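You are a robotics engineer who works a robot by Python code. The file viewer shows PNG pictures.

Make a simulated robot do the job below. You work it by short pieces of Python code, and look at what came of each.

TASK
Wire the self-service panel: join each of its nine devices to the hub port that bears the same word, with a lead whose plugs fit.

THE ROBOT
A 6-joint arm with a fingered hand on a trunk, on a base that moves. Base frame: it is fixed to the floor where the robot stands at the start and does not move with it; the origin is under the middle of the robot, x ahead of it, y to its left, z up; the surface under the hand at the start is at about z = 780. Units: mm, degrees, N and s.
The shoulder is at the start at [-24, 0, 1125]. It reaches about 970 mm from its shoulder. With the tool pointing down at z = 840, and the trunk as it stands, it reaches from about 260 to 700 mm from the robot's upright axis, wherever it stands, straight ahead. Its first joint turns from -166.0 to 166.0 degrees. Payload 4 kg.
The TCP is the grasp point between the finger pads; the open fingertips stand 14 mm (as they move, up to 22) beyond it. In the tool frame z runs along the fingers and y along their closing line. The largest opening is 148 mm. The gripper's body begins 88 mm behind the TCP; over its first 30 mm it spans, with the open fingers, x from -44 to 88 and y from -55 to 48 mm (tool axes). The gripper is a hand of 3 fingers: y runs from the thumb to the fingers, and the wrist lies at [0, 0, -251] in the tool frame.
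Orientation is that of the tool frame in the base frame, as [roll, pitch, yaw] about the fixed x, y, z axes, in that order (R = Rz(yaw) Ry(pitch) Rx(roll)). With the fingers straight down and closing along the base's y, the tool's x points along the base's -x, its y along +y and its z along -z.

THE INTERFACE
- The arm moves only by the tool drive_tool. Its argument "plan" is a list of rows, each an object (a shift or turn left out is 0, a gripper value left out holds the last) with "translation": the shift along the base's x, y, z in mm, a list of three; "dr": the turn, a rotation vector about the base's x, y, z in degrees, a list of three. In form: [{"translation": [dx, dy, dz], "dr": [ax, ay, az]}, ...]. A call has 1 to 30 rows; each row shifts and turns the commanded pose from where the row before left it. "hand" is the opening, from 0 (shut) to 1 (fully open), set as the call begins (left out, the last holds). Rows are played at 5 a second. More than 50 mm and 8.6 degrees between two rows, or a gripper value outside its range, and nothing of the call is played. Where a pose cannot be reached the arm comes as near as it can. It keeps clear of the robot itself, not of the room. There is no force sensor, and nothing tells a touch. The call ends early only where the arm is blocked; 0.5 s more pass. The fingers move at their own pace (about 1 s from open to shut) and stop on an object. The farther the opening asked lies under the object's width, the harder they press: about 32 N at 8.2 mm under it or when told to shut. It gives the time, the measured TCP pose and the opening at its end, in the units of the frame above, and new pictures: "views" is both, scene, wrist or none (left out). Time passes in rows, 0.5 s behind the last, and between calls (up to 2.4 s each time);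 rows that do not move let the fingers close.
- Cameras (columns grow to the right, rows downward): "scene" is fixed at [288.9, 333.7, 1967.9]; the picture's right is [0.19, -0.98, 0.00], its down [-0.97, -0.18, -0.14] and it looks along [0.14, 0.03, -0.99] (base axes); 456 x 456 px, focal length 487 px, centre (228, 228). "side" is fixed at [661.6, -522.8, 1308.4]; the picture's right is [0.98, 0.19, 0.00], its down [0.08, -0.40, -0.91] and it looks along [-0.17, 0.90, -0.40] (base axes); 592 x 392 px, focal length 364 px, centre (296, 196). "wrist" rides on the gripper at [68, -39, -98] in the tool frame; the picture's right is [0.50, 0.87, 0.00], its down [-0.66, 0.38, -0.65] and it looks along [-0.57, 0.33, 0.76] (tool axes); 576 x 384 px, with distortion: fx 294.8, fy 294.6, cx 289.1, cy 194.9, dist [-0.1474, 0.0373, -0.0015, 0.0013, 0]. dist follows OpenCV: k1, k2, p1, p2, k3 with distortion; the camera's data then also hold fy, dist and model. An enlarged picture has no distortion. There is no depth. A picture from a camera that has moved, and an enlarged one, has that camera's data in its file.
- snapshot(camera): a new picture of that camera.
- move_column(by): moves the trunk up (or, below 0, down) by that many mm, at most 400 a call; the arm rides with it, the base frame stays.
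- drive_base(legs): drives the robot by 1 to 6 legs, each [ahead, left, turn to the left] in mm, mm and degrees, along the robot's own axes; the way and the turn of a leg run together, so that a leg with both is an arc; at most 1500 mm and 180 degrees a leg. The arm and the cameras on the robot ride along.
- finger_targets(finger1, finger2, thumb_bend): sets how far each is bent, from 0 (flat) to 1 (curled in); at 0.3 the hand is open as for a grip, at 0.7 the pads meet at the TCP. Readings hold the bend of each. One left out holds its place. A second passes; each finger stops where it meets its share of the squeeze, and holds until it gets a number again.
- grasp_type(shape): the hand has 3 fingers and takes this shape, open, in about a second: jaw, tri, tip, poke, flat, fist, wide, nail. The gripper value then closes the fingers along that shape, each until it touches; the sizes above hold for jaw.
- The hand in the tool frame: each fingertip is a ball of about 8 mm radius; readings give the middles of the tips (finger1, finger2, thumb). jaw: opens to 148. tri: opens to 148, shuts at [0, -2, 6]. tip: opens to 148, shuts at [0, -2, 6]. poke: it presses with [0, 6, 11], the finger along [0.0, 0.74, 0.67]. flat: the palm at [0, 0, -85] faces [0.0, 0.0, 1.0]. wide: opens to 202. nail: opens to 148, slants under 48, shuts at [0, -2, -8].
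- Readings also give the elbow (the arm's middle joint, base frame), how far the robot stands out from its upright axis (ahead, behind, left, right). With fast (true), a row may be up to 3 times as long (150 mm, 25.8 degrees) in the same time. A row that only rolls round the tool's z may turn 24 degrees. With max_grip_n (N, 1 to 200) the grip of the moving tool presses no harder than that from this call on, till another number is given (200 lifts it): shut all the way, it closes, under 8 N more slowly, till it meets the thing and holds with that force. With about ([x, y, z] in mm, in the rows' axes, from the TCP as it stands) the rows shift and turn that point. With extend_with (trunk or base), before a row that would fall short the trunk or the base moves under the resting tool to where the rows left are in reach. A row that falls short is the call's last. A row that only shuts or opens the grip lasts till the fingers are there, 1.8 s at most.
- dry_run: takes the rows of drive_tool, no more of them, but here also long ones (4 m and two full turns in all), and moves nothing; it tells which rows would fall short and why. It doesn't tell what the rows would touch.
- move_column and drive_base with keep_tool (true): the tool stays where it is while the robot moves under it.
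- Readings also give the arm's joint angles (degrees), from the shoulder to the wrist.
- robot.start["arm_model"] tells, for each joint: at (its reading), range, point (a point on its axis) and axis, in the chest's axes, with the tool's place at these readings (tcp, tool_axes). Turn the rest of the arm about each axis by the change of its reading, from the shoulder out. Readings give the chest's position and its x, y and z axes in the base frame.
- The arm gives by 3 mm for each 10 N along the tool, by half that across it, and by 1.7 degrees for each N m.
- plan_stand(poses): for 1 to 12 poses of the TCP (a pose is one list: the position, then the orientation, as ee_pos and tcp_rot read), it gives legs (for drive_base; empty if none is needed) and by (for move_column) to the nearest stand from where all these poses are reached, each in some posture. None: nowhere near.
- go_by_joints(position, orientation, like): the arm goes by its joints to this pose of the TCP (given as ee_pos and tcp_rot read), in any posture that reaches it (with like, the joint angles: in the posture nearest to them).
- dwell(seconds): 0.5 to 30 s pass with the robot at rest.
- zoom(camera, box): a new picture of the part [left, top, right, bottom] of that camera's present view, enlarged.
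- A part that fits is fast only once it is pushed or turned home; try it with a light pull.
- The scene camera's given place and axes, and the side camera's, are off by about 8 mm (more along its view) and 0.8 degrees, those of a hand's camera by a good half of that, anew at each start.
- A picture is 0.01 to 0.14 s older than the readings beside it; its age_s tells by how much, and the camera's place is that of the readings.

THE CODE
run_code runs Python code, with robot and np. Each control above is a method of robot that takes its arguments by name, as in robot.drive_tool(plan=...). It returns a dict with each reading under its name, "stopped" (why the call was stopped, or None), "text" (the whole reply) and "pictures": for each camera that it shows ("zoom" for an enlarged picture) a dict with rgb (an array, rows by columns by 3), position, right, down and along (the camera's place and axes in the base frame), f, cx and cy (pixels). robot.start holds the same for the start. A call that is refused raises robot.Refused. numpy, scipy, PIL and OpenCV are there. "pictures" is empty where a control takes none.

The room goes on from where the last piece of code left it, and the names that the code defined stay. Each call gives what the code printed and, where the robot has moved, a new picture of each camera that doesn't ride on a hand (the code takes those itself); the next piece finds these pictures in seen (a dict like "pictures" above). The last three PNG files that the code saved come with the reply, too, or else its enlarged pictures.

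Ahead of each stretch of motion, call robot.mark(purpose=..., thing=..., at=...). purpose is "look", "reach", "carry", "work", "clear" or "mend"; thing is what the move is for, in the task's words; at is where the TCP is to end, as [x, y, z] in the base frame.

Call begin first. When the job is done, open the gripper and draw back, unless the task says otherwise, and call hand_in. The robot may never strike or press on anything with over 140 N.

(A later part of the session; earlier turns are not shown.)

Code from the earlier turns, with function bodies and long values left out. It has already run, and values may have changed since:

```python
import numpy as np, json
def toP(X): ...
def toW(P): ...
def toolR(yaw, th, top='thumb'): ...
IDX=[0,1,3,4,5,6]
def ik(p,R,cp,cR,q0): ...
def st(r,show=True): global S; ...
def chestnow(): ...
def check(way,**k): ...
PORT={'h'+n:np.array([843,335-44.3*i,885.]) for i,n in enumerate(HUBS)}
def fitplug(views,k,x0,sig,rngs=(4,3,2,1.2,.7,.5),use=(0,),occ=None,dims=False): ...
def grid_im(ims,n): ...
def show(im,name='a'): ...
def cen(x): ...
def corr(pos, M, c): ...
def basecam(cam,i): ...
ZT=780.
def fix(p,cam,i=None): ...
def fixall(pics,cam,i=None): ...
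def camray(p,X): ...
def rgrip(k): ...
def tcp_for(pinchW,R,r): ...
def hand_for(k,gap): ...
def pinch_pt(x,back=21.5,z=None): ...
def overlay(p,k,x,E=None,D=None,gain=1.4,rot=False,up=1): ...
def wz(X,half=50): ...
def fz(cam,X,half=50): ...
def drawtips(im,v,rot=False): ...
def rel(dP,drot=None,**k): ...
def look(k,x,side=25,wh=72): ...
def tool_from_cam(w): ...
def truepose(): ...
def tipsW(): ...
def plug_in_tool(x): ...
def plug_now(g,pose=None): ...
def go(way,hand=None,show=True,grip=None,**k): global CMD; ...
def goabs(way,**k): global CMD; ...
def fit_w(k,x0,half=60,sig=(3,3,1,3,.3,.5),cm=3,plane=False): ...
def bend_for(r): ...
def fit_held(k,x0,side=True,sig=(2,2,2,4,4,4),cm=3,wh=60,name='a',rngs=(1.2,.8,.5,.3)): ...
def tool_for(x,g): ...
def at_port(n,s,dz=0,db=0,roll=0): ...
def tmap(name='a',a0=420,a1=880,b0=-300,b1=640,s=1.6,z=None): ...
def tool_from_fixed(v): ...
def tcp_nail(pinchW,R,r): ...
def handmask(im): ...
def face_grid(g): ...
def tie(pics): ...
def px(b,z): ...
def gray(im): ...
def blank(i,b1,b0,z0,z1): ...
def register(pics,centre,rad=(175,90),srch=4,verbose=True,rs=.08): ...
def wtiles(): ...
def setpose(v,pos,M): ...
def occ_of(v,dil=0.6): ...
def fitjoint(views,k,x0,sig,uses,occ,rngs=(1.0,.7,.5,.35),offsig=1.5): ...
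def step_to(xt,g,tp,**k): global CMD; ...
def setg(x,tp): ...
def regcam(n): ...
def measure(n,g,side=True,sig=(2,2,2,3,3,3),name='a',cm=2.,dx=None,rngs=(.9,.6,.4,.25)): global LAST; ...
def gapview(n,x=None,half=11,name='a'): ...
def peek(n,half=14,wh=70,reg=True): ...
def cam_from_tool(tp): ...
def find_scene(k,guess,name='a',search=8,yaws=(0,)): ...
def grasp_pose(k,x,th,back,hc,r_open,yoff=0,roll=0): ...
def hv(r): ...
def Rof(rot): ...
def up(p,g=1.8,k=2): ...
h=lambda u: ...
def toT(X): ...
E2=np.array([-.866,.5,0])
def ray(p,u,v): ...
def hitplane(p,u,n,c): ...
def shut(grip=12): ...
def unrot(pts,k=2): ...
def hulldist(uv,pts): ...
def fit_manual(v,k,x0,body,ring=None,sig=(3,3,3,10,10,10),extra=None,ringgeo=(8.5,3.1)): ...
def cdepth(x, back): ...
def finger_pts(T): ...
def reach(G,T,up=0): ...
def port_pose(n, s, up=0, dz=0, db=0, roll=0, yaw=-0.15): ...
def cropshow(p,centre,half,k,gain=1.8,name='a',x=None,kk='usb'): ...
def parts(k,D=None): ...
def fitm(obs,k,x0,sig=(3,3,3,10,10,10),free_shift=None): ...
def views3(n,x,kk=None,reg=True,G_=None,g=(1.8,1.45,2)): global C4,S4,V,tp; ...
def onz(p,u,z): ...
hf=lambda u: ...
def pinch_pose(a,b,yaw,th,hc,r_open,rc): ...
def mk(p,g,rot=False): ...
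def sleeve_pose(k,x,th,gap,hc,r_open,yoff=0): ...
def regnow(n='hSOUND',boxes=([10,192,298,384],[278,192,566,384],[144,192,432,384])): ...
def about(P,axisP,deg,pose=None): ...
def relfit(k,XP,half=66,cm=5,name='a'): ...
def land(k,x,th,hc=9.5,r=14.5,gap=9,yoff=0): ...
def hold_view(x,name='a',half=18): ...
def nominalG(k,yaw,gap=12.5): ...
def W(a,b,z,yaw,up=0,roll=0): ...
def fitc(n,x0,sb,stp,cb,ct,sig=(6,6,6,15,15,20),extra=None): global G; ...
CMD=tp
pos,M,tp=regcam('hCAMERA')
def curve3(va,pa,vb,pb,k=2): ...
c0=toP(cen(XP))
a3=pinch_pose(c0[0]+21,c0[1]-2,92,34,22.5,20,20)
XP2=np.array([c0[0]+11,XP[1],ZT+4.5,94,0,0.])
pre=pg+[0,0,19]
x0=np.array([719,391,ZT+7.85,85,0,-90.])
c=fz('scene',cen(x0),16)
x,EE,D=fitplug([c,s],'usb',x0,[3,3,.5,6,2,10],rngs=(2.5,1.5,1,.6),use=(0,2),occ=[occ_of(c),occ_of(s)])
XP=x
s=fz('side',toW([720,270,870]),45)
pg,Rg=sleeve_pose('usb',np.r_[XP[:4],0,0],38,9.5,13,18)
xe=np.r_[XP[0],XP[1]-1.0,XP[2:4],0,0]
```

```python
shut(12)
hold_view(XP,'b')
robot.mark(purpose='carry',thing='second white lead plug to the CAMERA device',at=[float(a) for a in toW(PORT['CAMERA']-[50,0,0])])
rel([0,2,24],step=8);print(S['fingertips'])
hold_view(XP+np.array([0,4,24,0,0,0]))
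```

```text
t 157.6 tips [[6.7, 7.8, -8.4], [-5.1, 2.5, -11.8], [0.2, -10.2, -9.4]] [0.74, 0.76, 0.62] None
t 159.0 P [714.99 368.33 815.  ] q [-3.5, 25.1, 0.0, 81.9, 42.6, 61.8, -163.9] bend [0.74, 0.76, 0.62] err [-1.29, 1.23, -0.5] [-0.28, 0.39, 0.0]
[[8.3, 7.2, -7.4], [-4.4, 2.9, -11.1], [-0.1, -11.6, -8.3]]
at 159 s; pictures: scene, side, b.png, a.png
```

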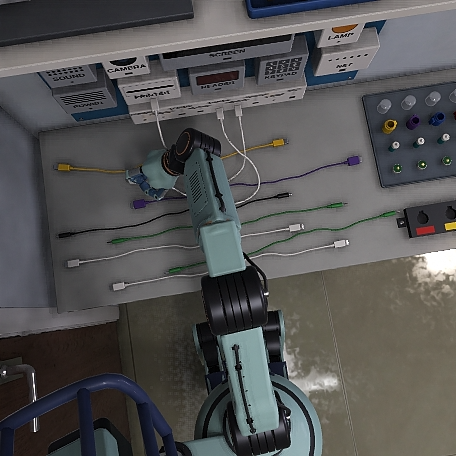

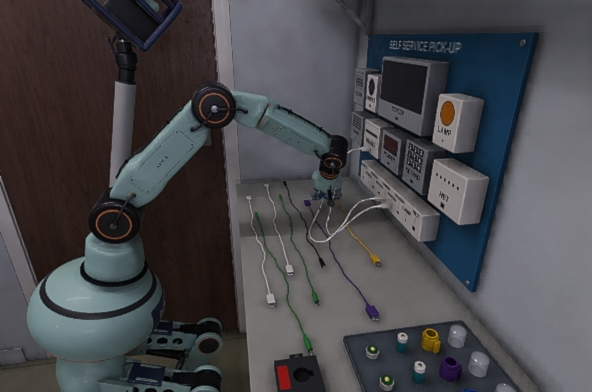

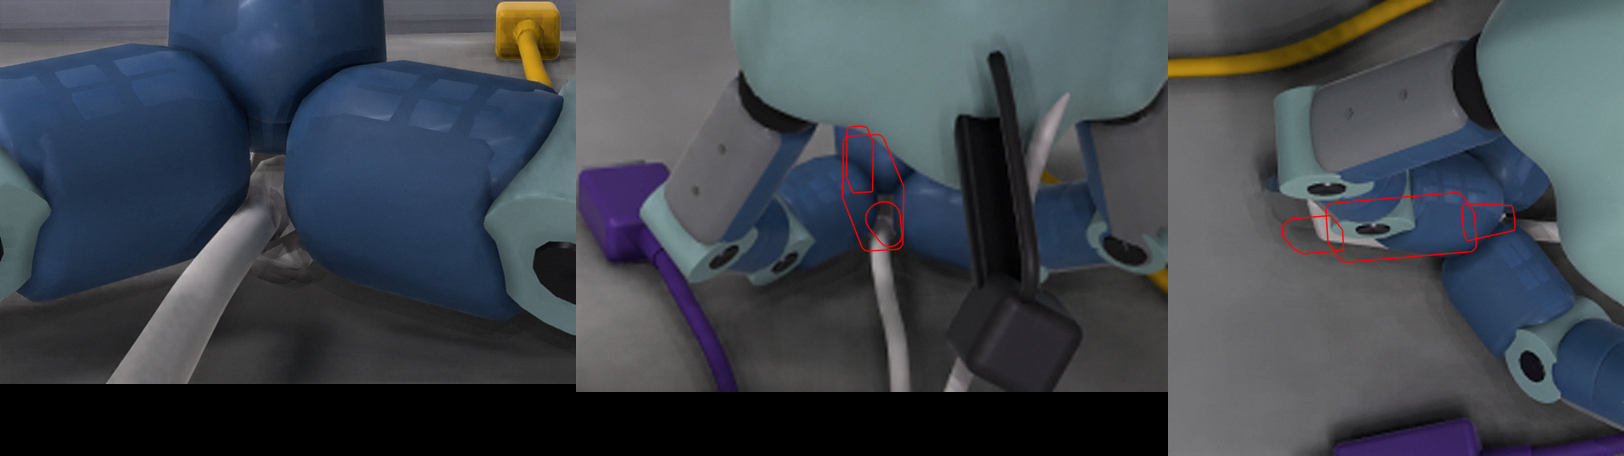

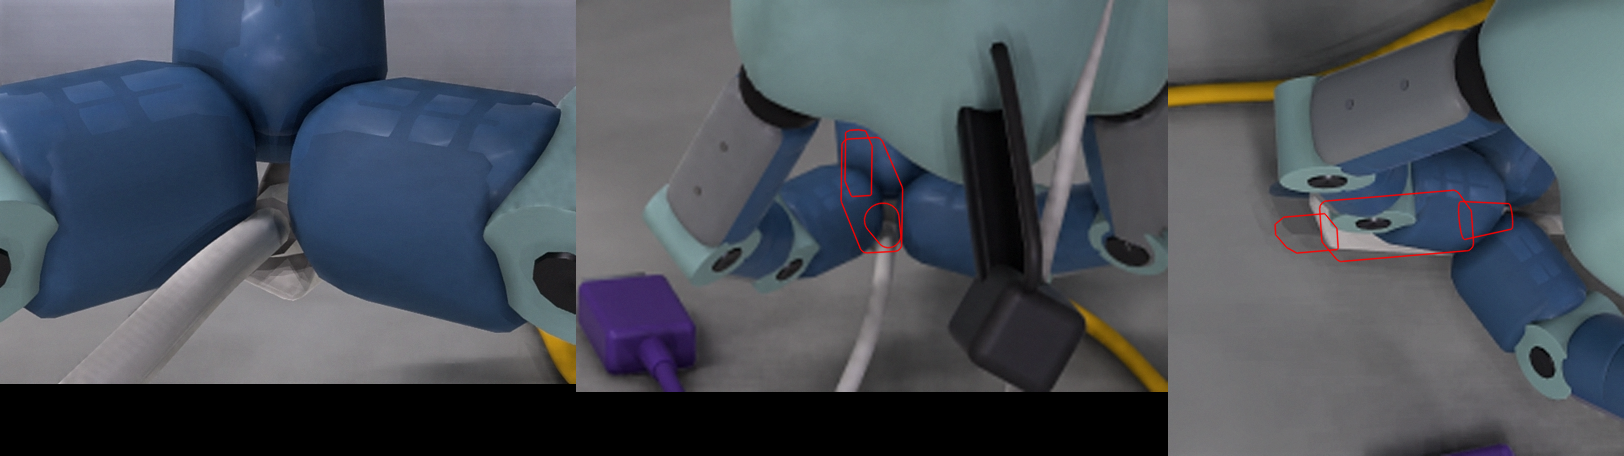

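```python
G=nominalG('usb',85.7);xx=plug_now(G,CMD);xx[2]=CMD[0][2]-3.5;xx[4]=-3;xx[5]=-60;G=setg(xx,CMD)
tgt=tool_for(port_pose('CAMERA',16,0,roll=-22),G)
way=[W(680,430,870,75,-3,-60),W(640,410,950,45,-3,-52),W(700,345,1070,15,0,-35),tgt]
np.set_printoptions(precision=1);print(check(way,step=30,ang=5)[::2]);np.set_printoptions(precision=2)
```

```text
[[  -4.5   21.8   85.6   43.4   59.3 -162.5    0.   706.2  375.8  828.3  689.1  222.2 1026.1]
 [  -8.4   12.3   94.6   43.2   52.4 -153.     0.   674.6  399.2  869.6  637.1  249.3 1067.4]
 [ -10.4    5.5  100.3   42.6   47.9 -142.3    0.   653.4  403.2  898.   598.8  256.9 1094.5]
 [ -11.7   -0.6  105.3   40.9   44.1 -130.8    0.   633.8  399.2  920.5  563.3  258.8 1116.2]
 [ -12.9   -5.7  108.    37.    41.4 -117.4    0.   620.7  391.4  943.2  535.4  259.4 1138.9]
 [ -12.5   -9.2  108.2   35.3   41.1 -106.2    0.   618.8  381.6  971.8  520.2  252.6 1163.2]
 [ -10.3  -11.2  105.9   35.7   42.6  -97.2    0.   627.9  366.5 1005.8  516.   238.  1190.2]
 [  -7.9  -11.6  101.5   35.4   44.4  -87.6    0.   645.6  350.  1040.5  520.5  224.4 1218.3]
 [  -6.3  -10.4   96.    34.1   45.4  -76.9    0.   669.6  336.5 1070.9  531.6  216.3 1242.7]
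 [  -4.3   -6.3   88.6   36.    45.8  -69.5    0.   710.   326.9 1095.6  559.7  207.1 1257.1]
 [  -3.     1.5   76.5   36.    46.5  -59.8    0.   770.5  318.8 1117.   607.9  201.7 1268.2]]
at 159 s; pictures: none, as the robot has not moved
```

```python
go(way,step=32,ang=5.5);print(S['fingertips'],toP(S['elbow']))
x=views3('CAMERA',None,G_=G)
```

```text
t 163.6 P [ 782.25  320.28 1120.59] q [-2.9, 3.7, 0.0, 73.1, 35.6, 47.1, -57.0] bend [0.73, 0.76, 0.62] err [-1.46, 2.8, -0.24] [0.24, 0.32, 0.05]
[[7.3, 6.0, -8.5], [-4.4, 2.1, -11.0], [0.3, -10.5, -6.7]] [ 275.64  186.58 1237.6 ]
register 153 shift [1.37, -2.05, -0.17] rot [0.04, -0.04, 0.01] res 0.052 out 3
assumed [ 814.47  319.33 1118.6    -0.1    -0.38  -21.75] tip-port [-16.12   0.78  -0.8 ]
at 164 s; pictures: scene, side, b.png, a.png
```

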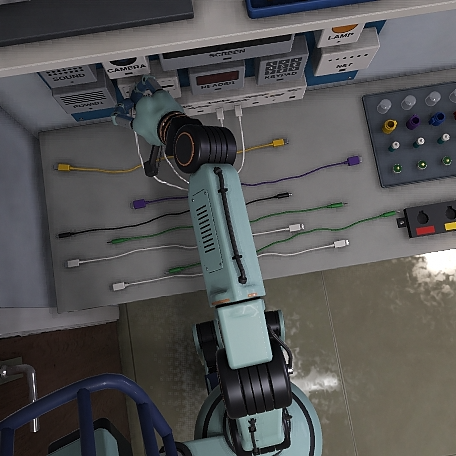

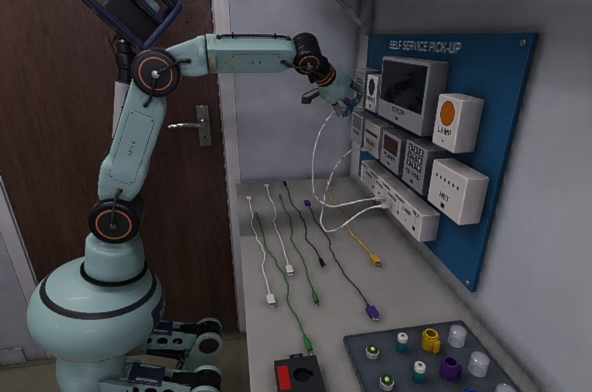

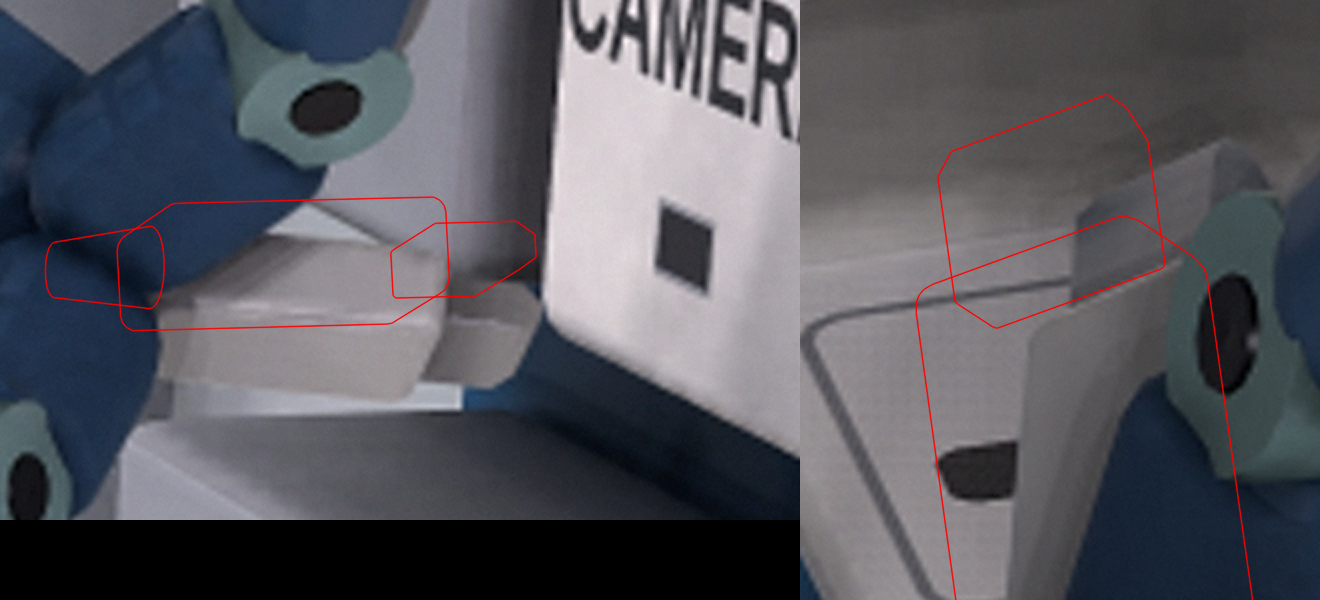

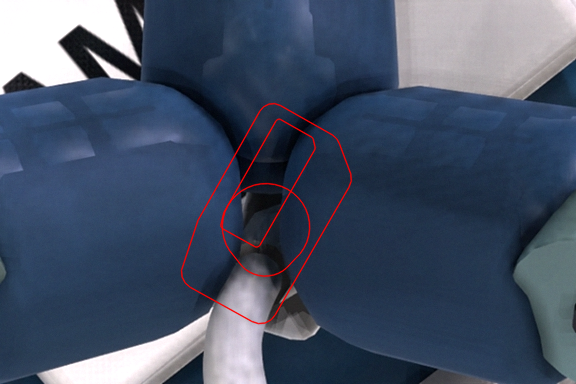

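```python
x=fitc('CAMERA',[814,311,1113,-10,-7,-30],
 [(270,236),(340,242),(410,252),(440,265),(447,290),(440,340),(420,385),(405,400),(320,393),(240,385),(175,376)],
 [(460,280),(520,283),(540,300),(530,335),(510,375),(485,388),(435,382)],
 [(1008,580),(1017,470),(1026,370),(1035,325),(1070,305),(1120,286),(1175,262)],
 [(1072,290),(1076,220),(1100,198),(1160,170),(1222,140),(1258,165)])
CMD=tp
for rl in (-12,0):
    p,R=tool_for(port_pose('CAMERA',5,0,roll=rl),G);print(toP(R[:,2]),toP(R@E2),np.round(check([(p,R)],step=25,ang=6)[-1],1))
```

```text
fit [ 813.63  313.98 1113.22  -10.21   -6.    -34.89    0.03   -0.02   -0.      0.03] sd [0.27 0.33 0.33 0.59 0.63 1.04] 
 res [-1.0, -0.4, -1.4, -3.1, 0.2, -0.1, 1.8, 0.1, -0.8, -0.6, -1.5, 0.5, 1.6, 1.0, -0.8, 0.1, 0.8, 0.6, 0.2, -0.0, -0.5, -0.5, 0.3, -0.2, 0.1, 0.2, 0.5, -0.6, -0.1, 0.7, -0.3]
tips [[-40.4, -5.3, 10.6], [-33.9, -14.5, 5.0], [-37.4, -7.9, -7.0]] theta_eff 38.3 knuckles [-19.9 -19.3]
tip end - port [-17.15  -6.14  -7.06]
[ 0.62  0.74 -0.27] [ 0.76 -0.48  0.44] [   6.8    7.2   81.3   80.9   55.1  -91.5    0.   794.7  316.1 1122.5  638.8  131.4 1190.1]
[ 0.62  0.78 -0.11] [ 0.76 -0.56  0.33] [   8.     8.4   86.3   95.5   59.3  -97.2    0.   794.7  315.5 1121.9  638.8  120.7 1149.5]
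at 164 s; pictures: b.png
```

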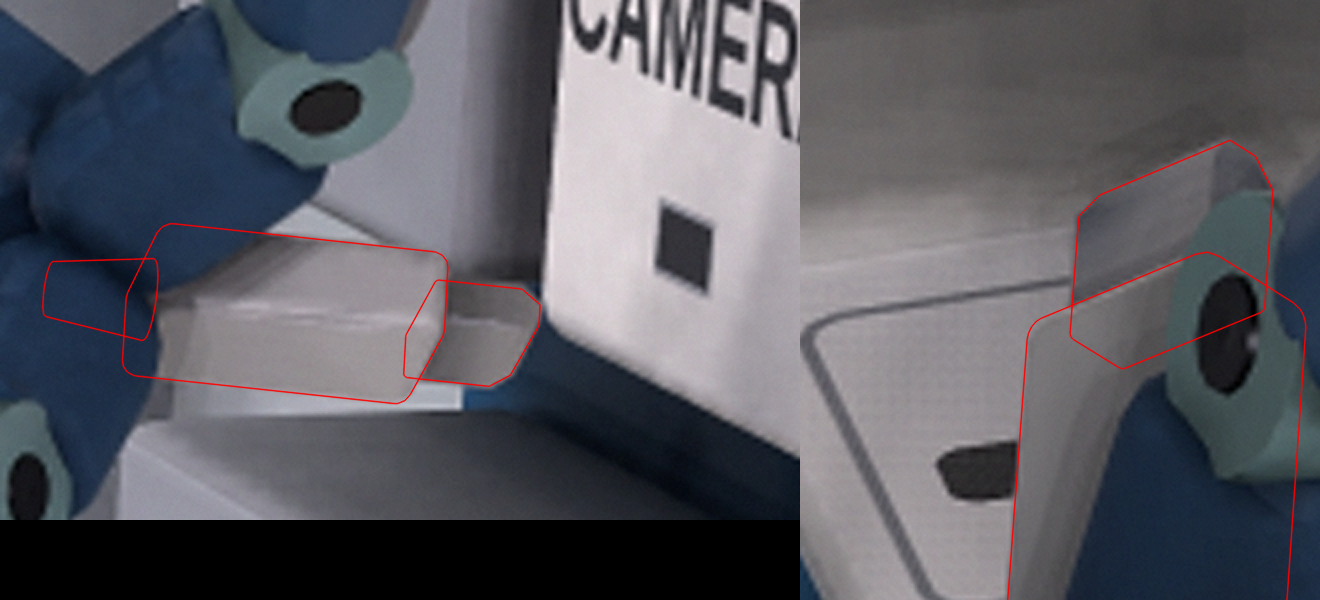

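```python
robot.mark(purpose='work',thing='second white lead plug into the CAMERA device port',at=[float(a) for a in tool_for(port_pose('CAMERA',-9),G)[0]])
step_to(port_pose('CAMERA',5,0,roll=-6),G,tp,step=4,ang=4.5);print(S['fingertips'])
x=views3('CAMERA',None,G_=G)
```

```text
t 165.9 P [ 794.33  316.44 1122.9 ] q [7.4, 7.6, 0.0, 84.1, 88.8, 56.5, -95.0] bend [0.75, 0.75, 0.64] err [-0.37, 0.68, 0.73] [-0.07, -0.31, -0.34]
[[6.1, 2.9, -9.3], [-4.5, 3.9, -8.9], [0.1, -5.7, -9.0]]
register 134 shift [-0.18, -1.05, 0.81] rot [0.03, -0.23, -0.05] res 0.068 out 5
assumed [ 825.15  317.83 1120.44   -0.56    0.1    -6.16] tip-port [-5.44 -0.79  1.12]
at 166 s; pictures: scene, side, b.png, a.png
```

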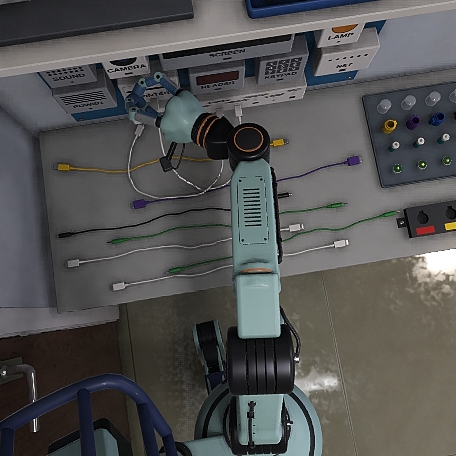

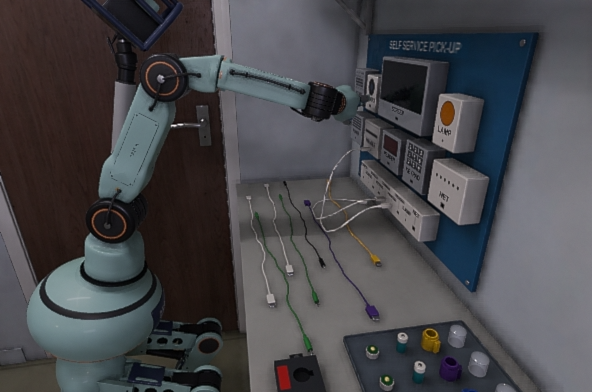

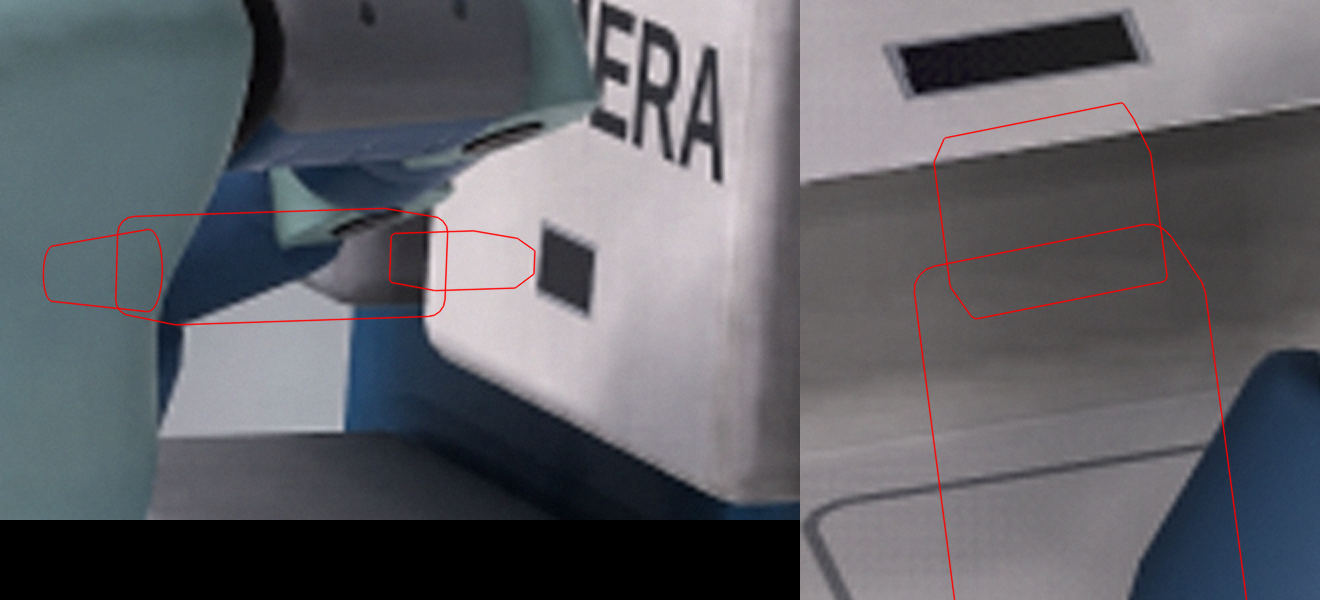

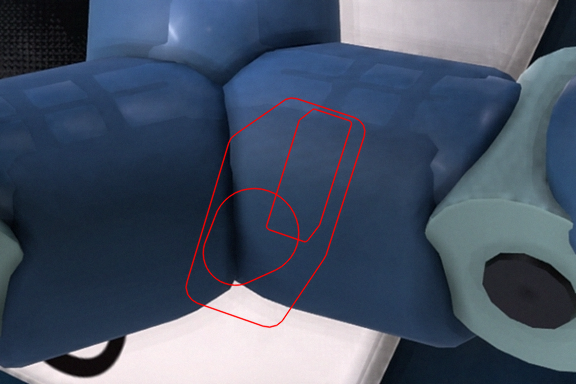

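```python
s=fz('side',toW([760,320,810]),55);show(up(s,1.7),'a')
c=fz('scene',toW([770,340,790]),55);show(up(c,1.5),'b')
```

```text
at 166 s; pictures: a.png, b.png
```

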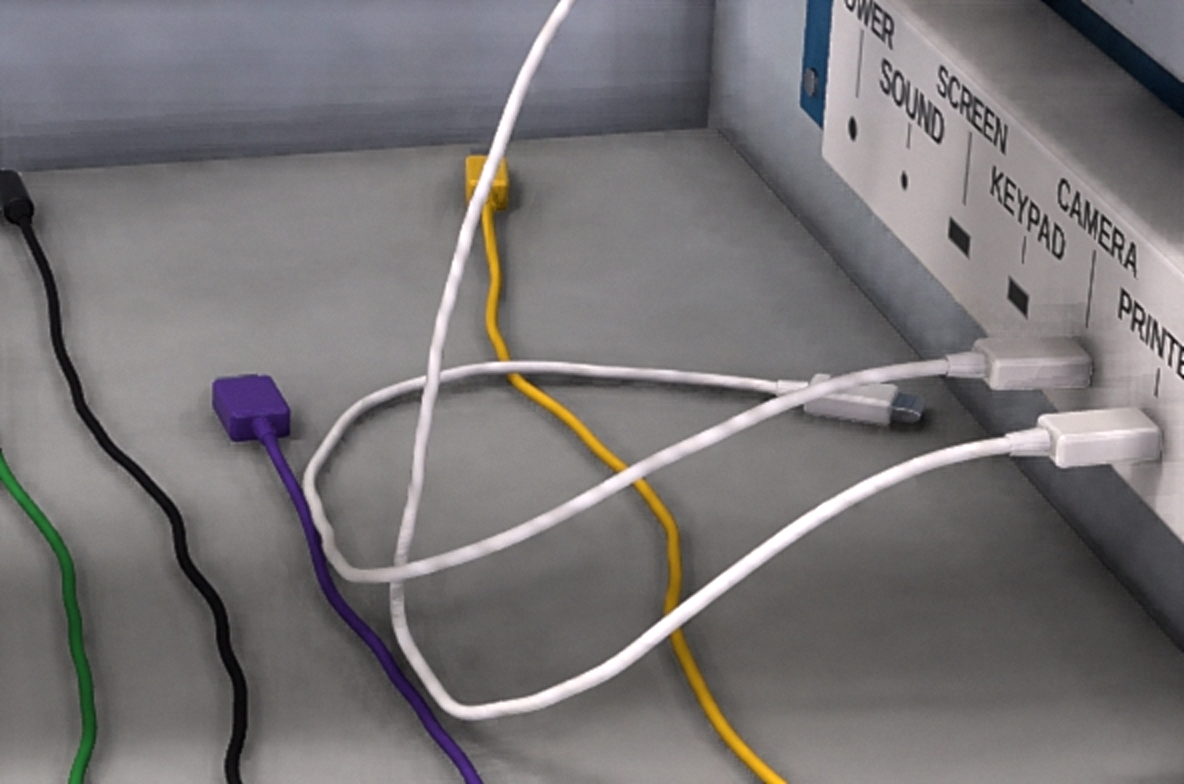

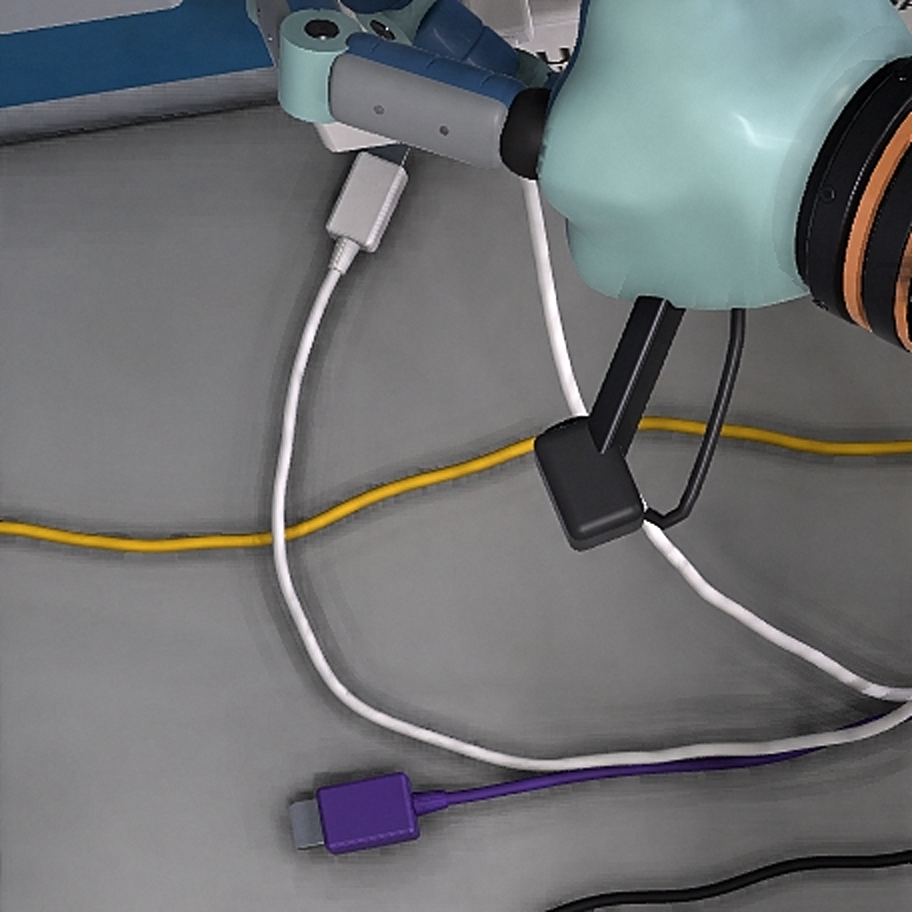

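```python
for u in ((340,270),(318,315),(298,380),(287,450),(279,520),(283,580),(310,645)): print(u,onz(c,hf(u),ZT+4))
for u in ((660,375),(720,379),(780,386)): print('side',u,onz(s,hf(u),ZT+4))
XP,im=find_scene('usb',(878,342,-33),name='a',yaws=(-8,0,8))
```

```text
(340, 270) [837.77 367.76 783.27]
(318, 315) [824.51 376.41 783.27]
(298, 380) [804.86 385.26 783.27]
(287, 450) [783.29 391.56 783.27]
(279, 520) [761.69 396.91 783.27]
(283, 580) [742.72 398.21 783.27]
(310, 645) [721.16 392.79 783.27]
side (660, 375) [803.39 386.34 783.27]
side (720, 379) [821.69 379.84 783.27]
side (780, 386) [839.14 371.12 783.27]
scene [869.55 349.43 783.77 -31.42   0.     0.  ] 0.32
at 166 s; pictures: a.png
```

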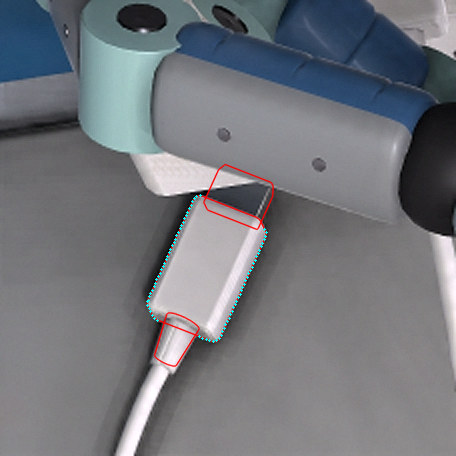

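```python
pg,Rg=pinch_pose(815,381.8,-24,22,8.2,14,10)
CMD=tp
way=[(toW([765,330,1110]),CMD[1]),(toW([765,390,960]),toolR(-12,30,'f2')),(pg+toW([-22,10,40]),Rg),(pg+toW([-3,1.3,14]),Rg)]
np.set_printoptions(precision=1);print(check(way,step=40,ang=7.5)[::2]);np.set_printoptions(precision=2)
robot.mark(purpose='mend',thing='second white lead: draw the fallen plug clear of the hub',at=[float(a) for a in pg])
go(way,hand=hv(14),step=40,ang=7.5)
pos,M,tpr=regnow('hPOWER')
P0=toW([815,381.8,783])
w=setpose(wz(P0,90),pos,M);s=fz('side',P0,25)
show(grid_im([mk(w,1.8,True),mk(s,1.6)],2),'a')
```

```text
[[   6.4    4.1   90.3   90.4   55.4  -98.     0.   772.4  325.7 1115.2  615.   136.2 1163.3]
 [   1.4    0.9   91.8   75.4   45.4  -90.1    0.   760.6  340.7 1086.8  599.9  172.3 1180.8]
 [  -6.1    0.7   88.4   46.7   37.2  -68.4    0.   758.7  354.8 1060.7  599.5  223.4 1203.5]
 [ -14.7    3.5   83.1   12.3   38.3  -40.4    0.   759.7  368.8 1033.2  607.7  284.6 1214.3]
 [ -22.6    9.4   76.4  -13.4   47.7  -20.9    0.   762.2  381.1 1000.4  622.9  351.2 1207. ]
 [ -28.4   17.7   69.4  -28.8   59.4  -11.3    0.   765.1  390.2  958.5  642.9  416.6 1176.2]
 [ -26.9   25.3   67.   -27.6   59.1   -4.9    0.   779.7  393.2  884.6  677.5  427.3 1111.3]
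 [ -23.9   35.2   60.3  -25.1   58.7   -2.8    0.   808.9  384.8  808.5  723.   423.  1041.2]]
t 169.6 P [818.94 381.66 796.14] q [-22.8, 37.1, 0.0, 58.4, -24.3, 58.0, -4.1] bend [0.72, 0.72, 0.6] err [-0.03, 1.66, -0.53] [0.42, 0.15, 0.19]
register 3 shift [0.43, -0.06, -2.36] rot [0.03, 0.02, 0.02] res 0.036 out 0
tcp [819.39 379.98 794.26] minus cmd [ 0.41 -0.01 -2.41]
at 170 s; pictures: scene, side, a.png
```

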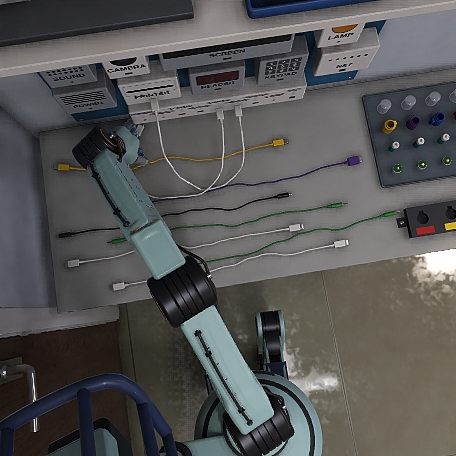

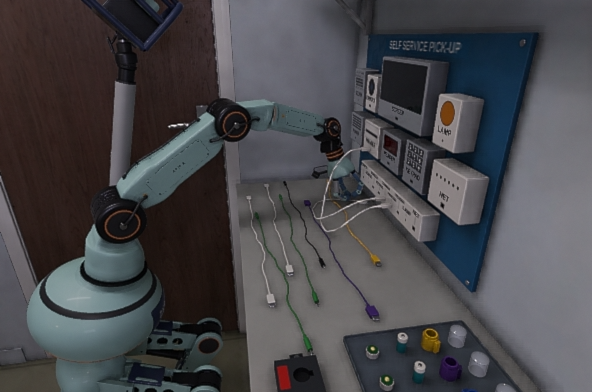

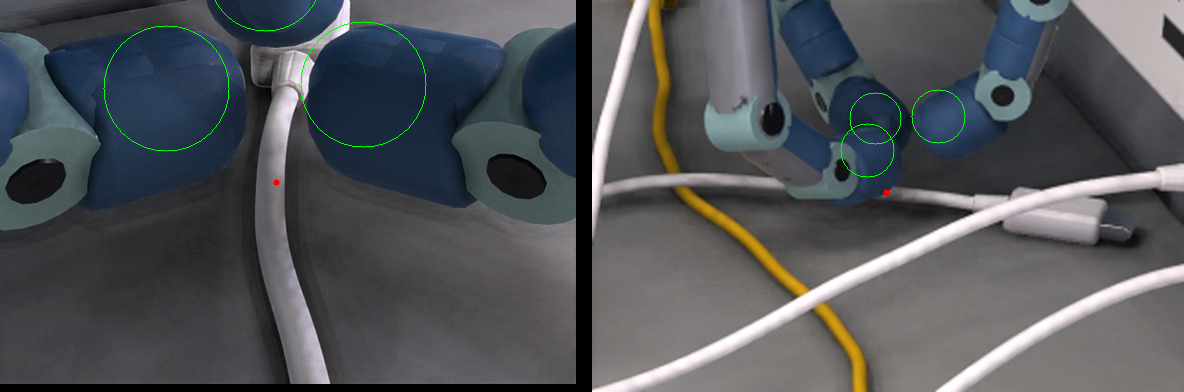

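```python
go([(pg+toW([0.1,0.3,0.9]),Rg)],step=6)
shut(10)
p1,R1=pinch_pose(803,402,-12,22,12,14,10);p2,R2=pinch_pose(795,428,4,22,12,14,10)
go([(CMD[0]+toW([-4,2,2]),Rg),(p1,R1),(p2,R2)],step=9,ang=4)
c=fz('scene',toW([820,410,785]),32);show(up(c,1.6),'b')
s=fz('side',toW([820,410,790]),25);show(up(s,1.7),'a')
```

```text
t 170.7 P [820.91 380.11 781.7 ] q [-22.6, 38.3, 0.0, 58.4, -24.5, 56.8, -3.8] bend [0.72, 0.72, 0.6] err [-1.17, 1.12, -1.87] [0.38, 0.08, 0.17]
t 171.4 tips [[6.7, 5.1, -7.3], [-7.0, 4.1, -6.9], [0.2, -8.2, -8.0]] [0.74, 0.74, 0.64] None
t 173.8 P [802.65 430.67 784.97] q [-24.1, 34.1, 0.0, 66.1, -16.7, 47.5, -32.6] bend [0.74, 0.75, 0.65] err [0.03, 2.14, -1.5] [0.06, 0.41, 0.22]
at 174 s; pictures: scene, side, b.png, a.png
```

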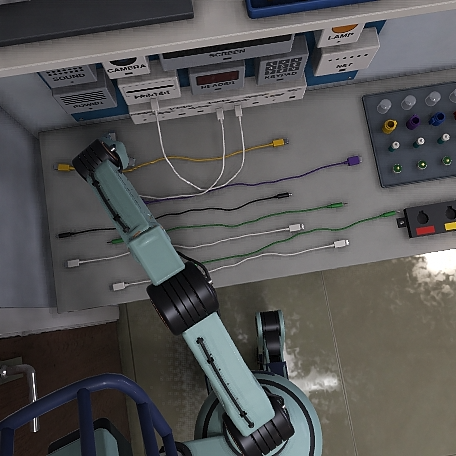

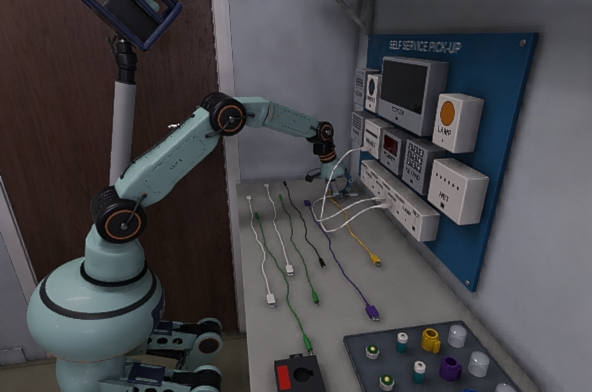

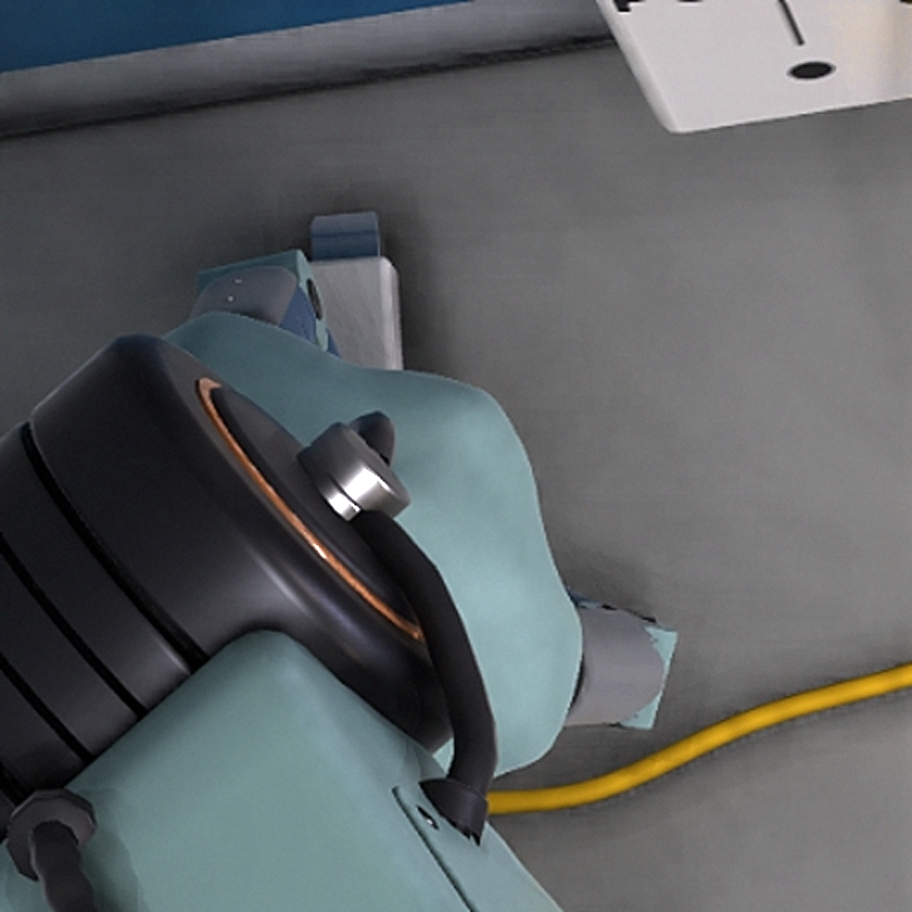

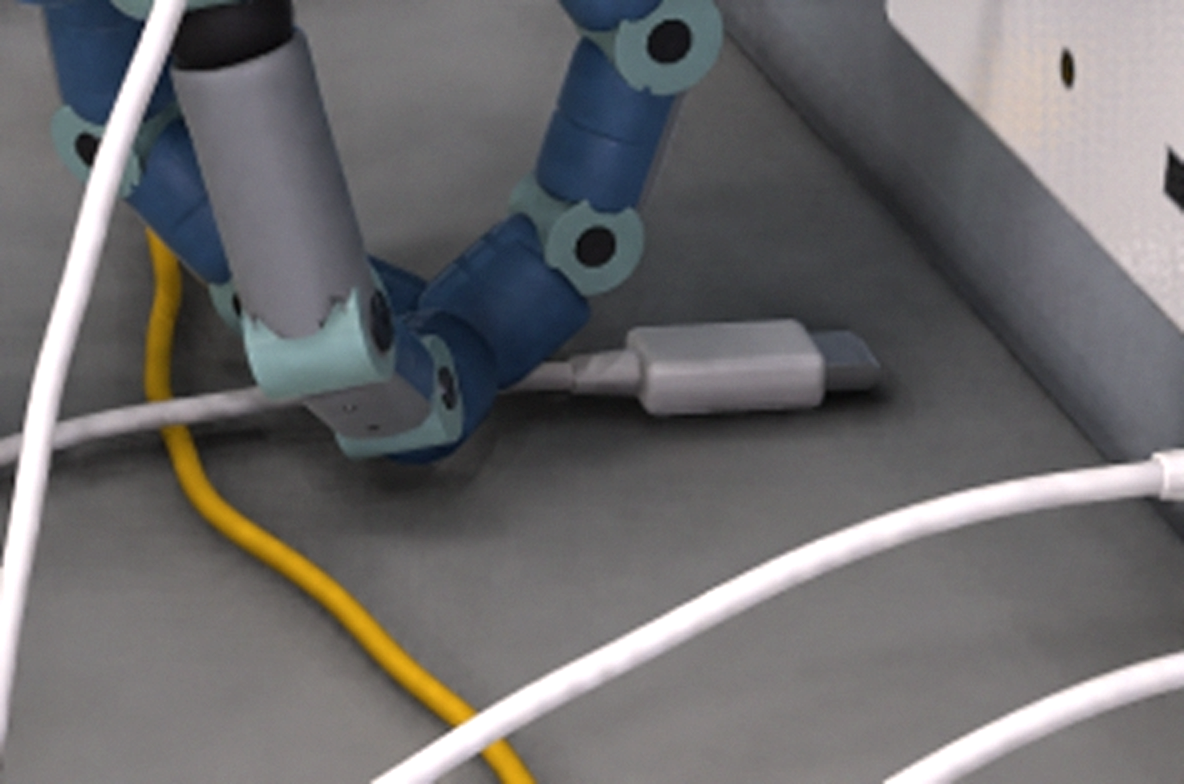

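```python
XP,im=find_scene('usb',(857,420,-7),name=None,search=6)
pg,Rg=sleeve_pose('usb',XP,34,19,9.5,14.5);pre=pg+[0,0,19]
robot.mark(purpose='reach',thing='second white lead, other plug (CAMERA device)',at=[float(a) for a in pg])
go([(CMD[0]+toW([0,0,9]),CMD[1]),(pre,Rg)],hand=hv(14.5),step=7,ang=4.5)
XP,im=find_scene('usb',(XP[0],XP[1],XP[3]),name='b',search=8,yaws=(-8,0))
x=relfit('usb',XP)
```

```text
scene [852.84 425.05 783.77 -11.63  -0.     0.  ] 0.23
t 175.6 P [817.61 433.1  803.96] q [-28.7, 33.0, 0.0, 70.1, -40.4, 43.6, 2.8] bend [0.72, 0.72, 0.6] err [-0.15, 0.83, -1.23] [0.14, 0.14, 0.02]
scene [851.2  426.83 783.77  -8.58  -0.    -0.  ] 0.19
plug in the command frame [852.04 425.5  787.97  -8.14   0.1    0.11] minus scene [ 0.84 -1.33  4.2   0.44] 29
at 176 s; pictures: scene, side, b.png, a.png
```

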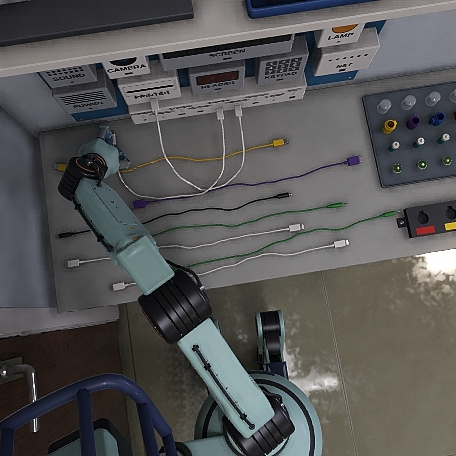

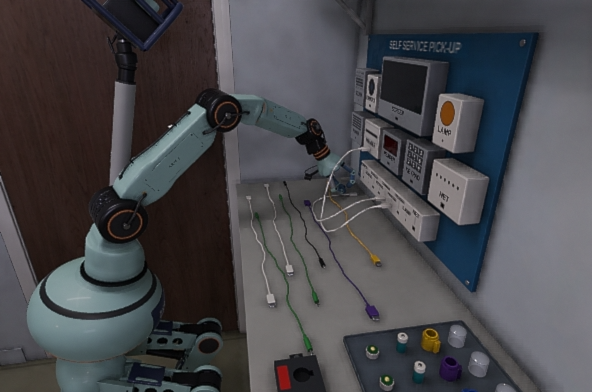

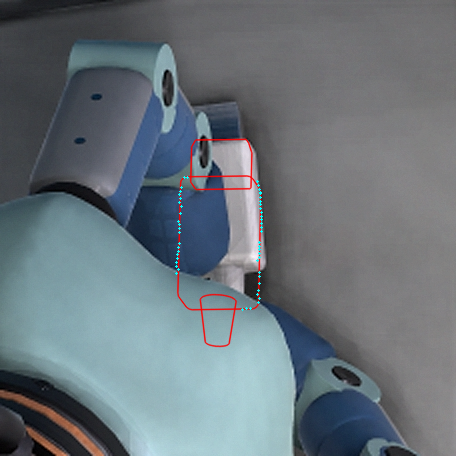

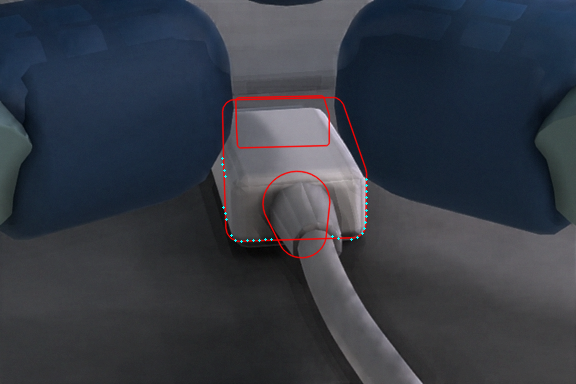

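```python
x0=np.array([859.5,425.5,783.8,-2,0,0.])
c=fz('scene',cen(x0),16);s=fz('side',cen(x0),14)
XP,EE,D=fitplug([c,s],'usb',x0,[2,2,.3,4,2,.5],rngs=(1.5,1,.6),use=(0,),occ=[occ_of(c),occ_of(s)]);print(XP)
show(grid_im([overlay(c,'usb',XP,EE[0][0],gain=1.6),overlay(s,'usb',XP,EE[1][0],gain=1.7)],2),'b')
x=relfit('usb',XP,cm=2.5)
```

```text
[859.08 426.98 783.52  -2.52   0.21  -0.12]
plug in the command frame [858.3  426.59 784.63  -1.93  -0.18   0.07] minus scene [-0.78 -0.39  1.12  0.58] 43
at 176 s; pictures: b.png, a.png
```

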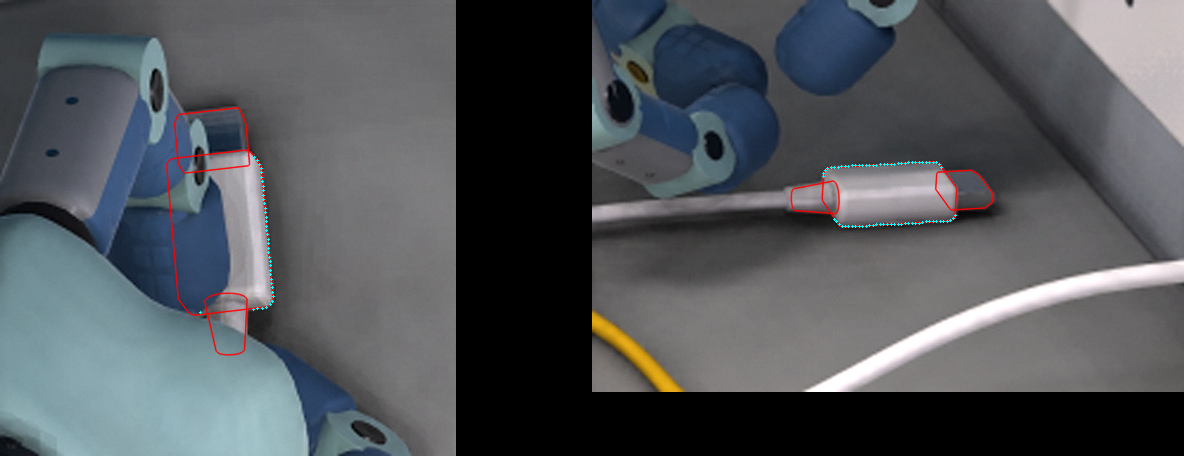

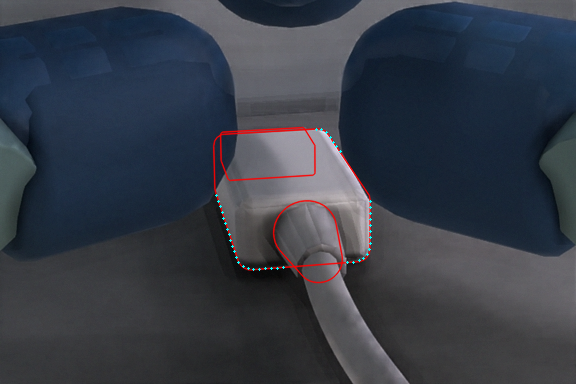

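```python
go(land('usb',x,34,hc=9.3),step=6,ang=3.5)
shut(12)
G=nominalG('usb',x[3])
tgt=tool_for(port_pose('CAMERA',14,0,roll=-8),G)
robot.mark(purpose='carry',thing='second white lead plug to the CAMERA device',at=[float(a) for a in tgt[0]])
rel([-14,0,22],step=9);print(S['fingertips'])
hold_view(plug_now(G,CMD))
```

```text
t 177.0 P [831.51 428.88 786.41] q [-25.5, 33.6, 0.0, 71.7, -35.0, 35.6, -10.9] bend [0.72, 0.72, 0.6] err [-0.99, 1.42, -0.18] [-0.03, 0.09, 0.13]
t 177.7 tips [[9.2, 4.7, -6.0], [-7.7, 4.5, -7.3], [-0.1, -10.4, -7.3]] [0.73, 0.74, 0.63] None
t 178.9 P [819.12 428.4  807.65] q [-26.3, 30.2, 0.0, 74.3, -35.2, 36.6, -10.4] bend [0.73, 0.76, 0.63] err [0.63, 0.94, -0.95] [0.02, 0.03, 0.2]
[[8.2, 5.8, -7.2], [-5.5, 2.2, -9.6], [1.0, -8.5, -6.8]]
at 179 s; pictures: scene, side, a.png
```

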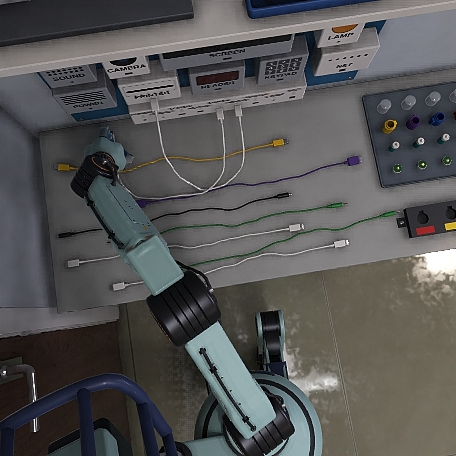

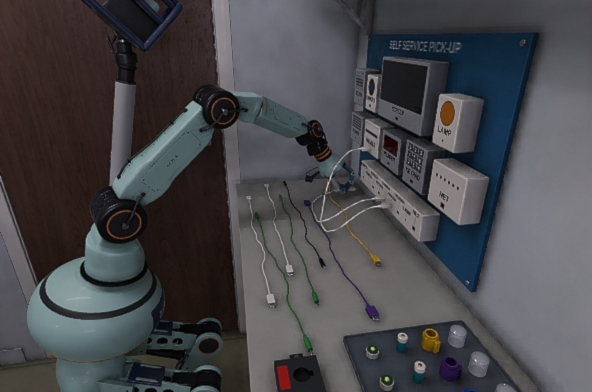

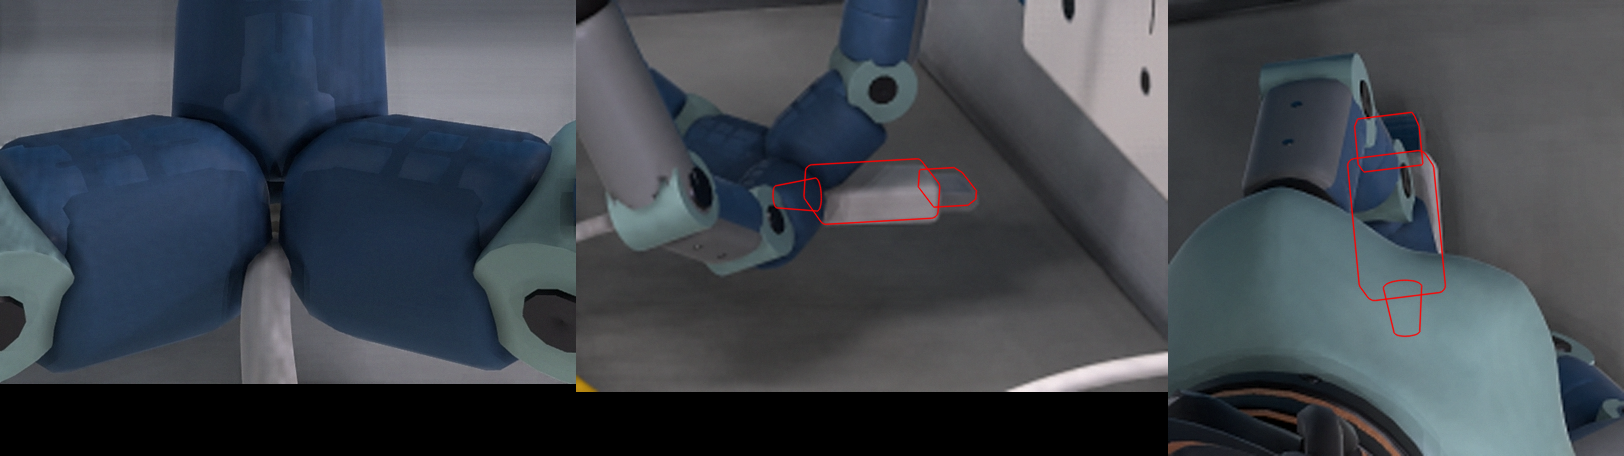

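```python
way=[W(805,420,880,-2),W(785,380,1010,-1,0,-4),W(795,330,1105,0,0,-7),tgt]
go(way,step=30,ang=5);print(S['fingertips'])
x=views3('CAMERA',None,G_=G)
```

```text
t 181.9 P [ 784.73  319.94 1118.84] q [-22.4, 18.3, 0.0, 41.8, -23.0, 77.5, -43.0] bend [0.73, 0.76, 0.63] err [-0.88, 1.05, -2.31] [0.29, 0.48, 0.17]
[[7.3, 4.5, -6.8], [-5.5, 2.2, -9.6], [0.2, -8.5, -7.7]]
register 140 shift [0.9, -0.95, 1.41] rot [0.19, -0.01, -0.02] res 0.046 out 8
assumed [ 816.47  318.67 1117.67   -0.01   -0.67   -7.73] tip-port [-14.12   0.14  -1.77]
at 182 s; pictures: scene, side, b.png, a.png
```

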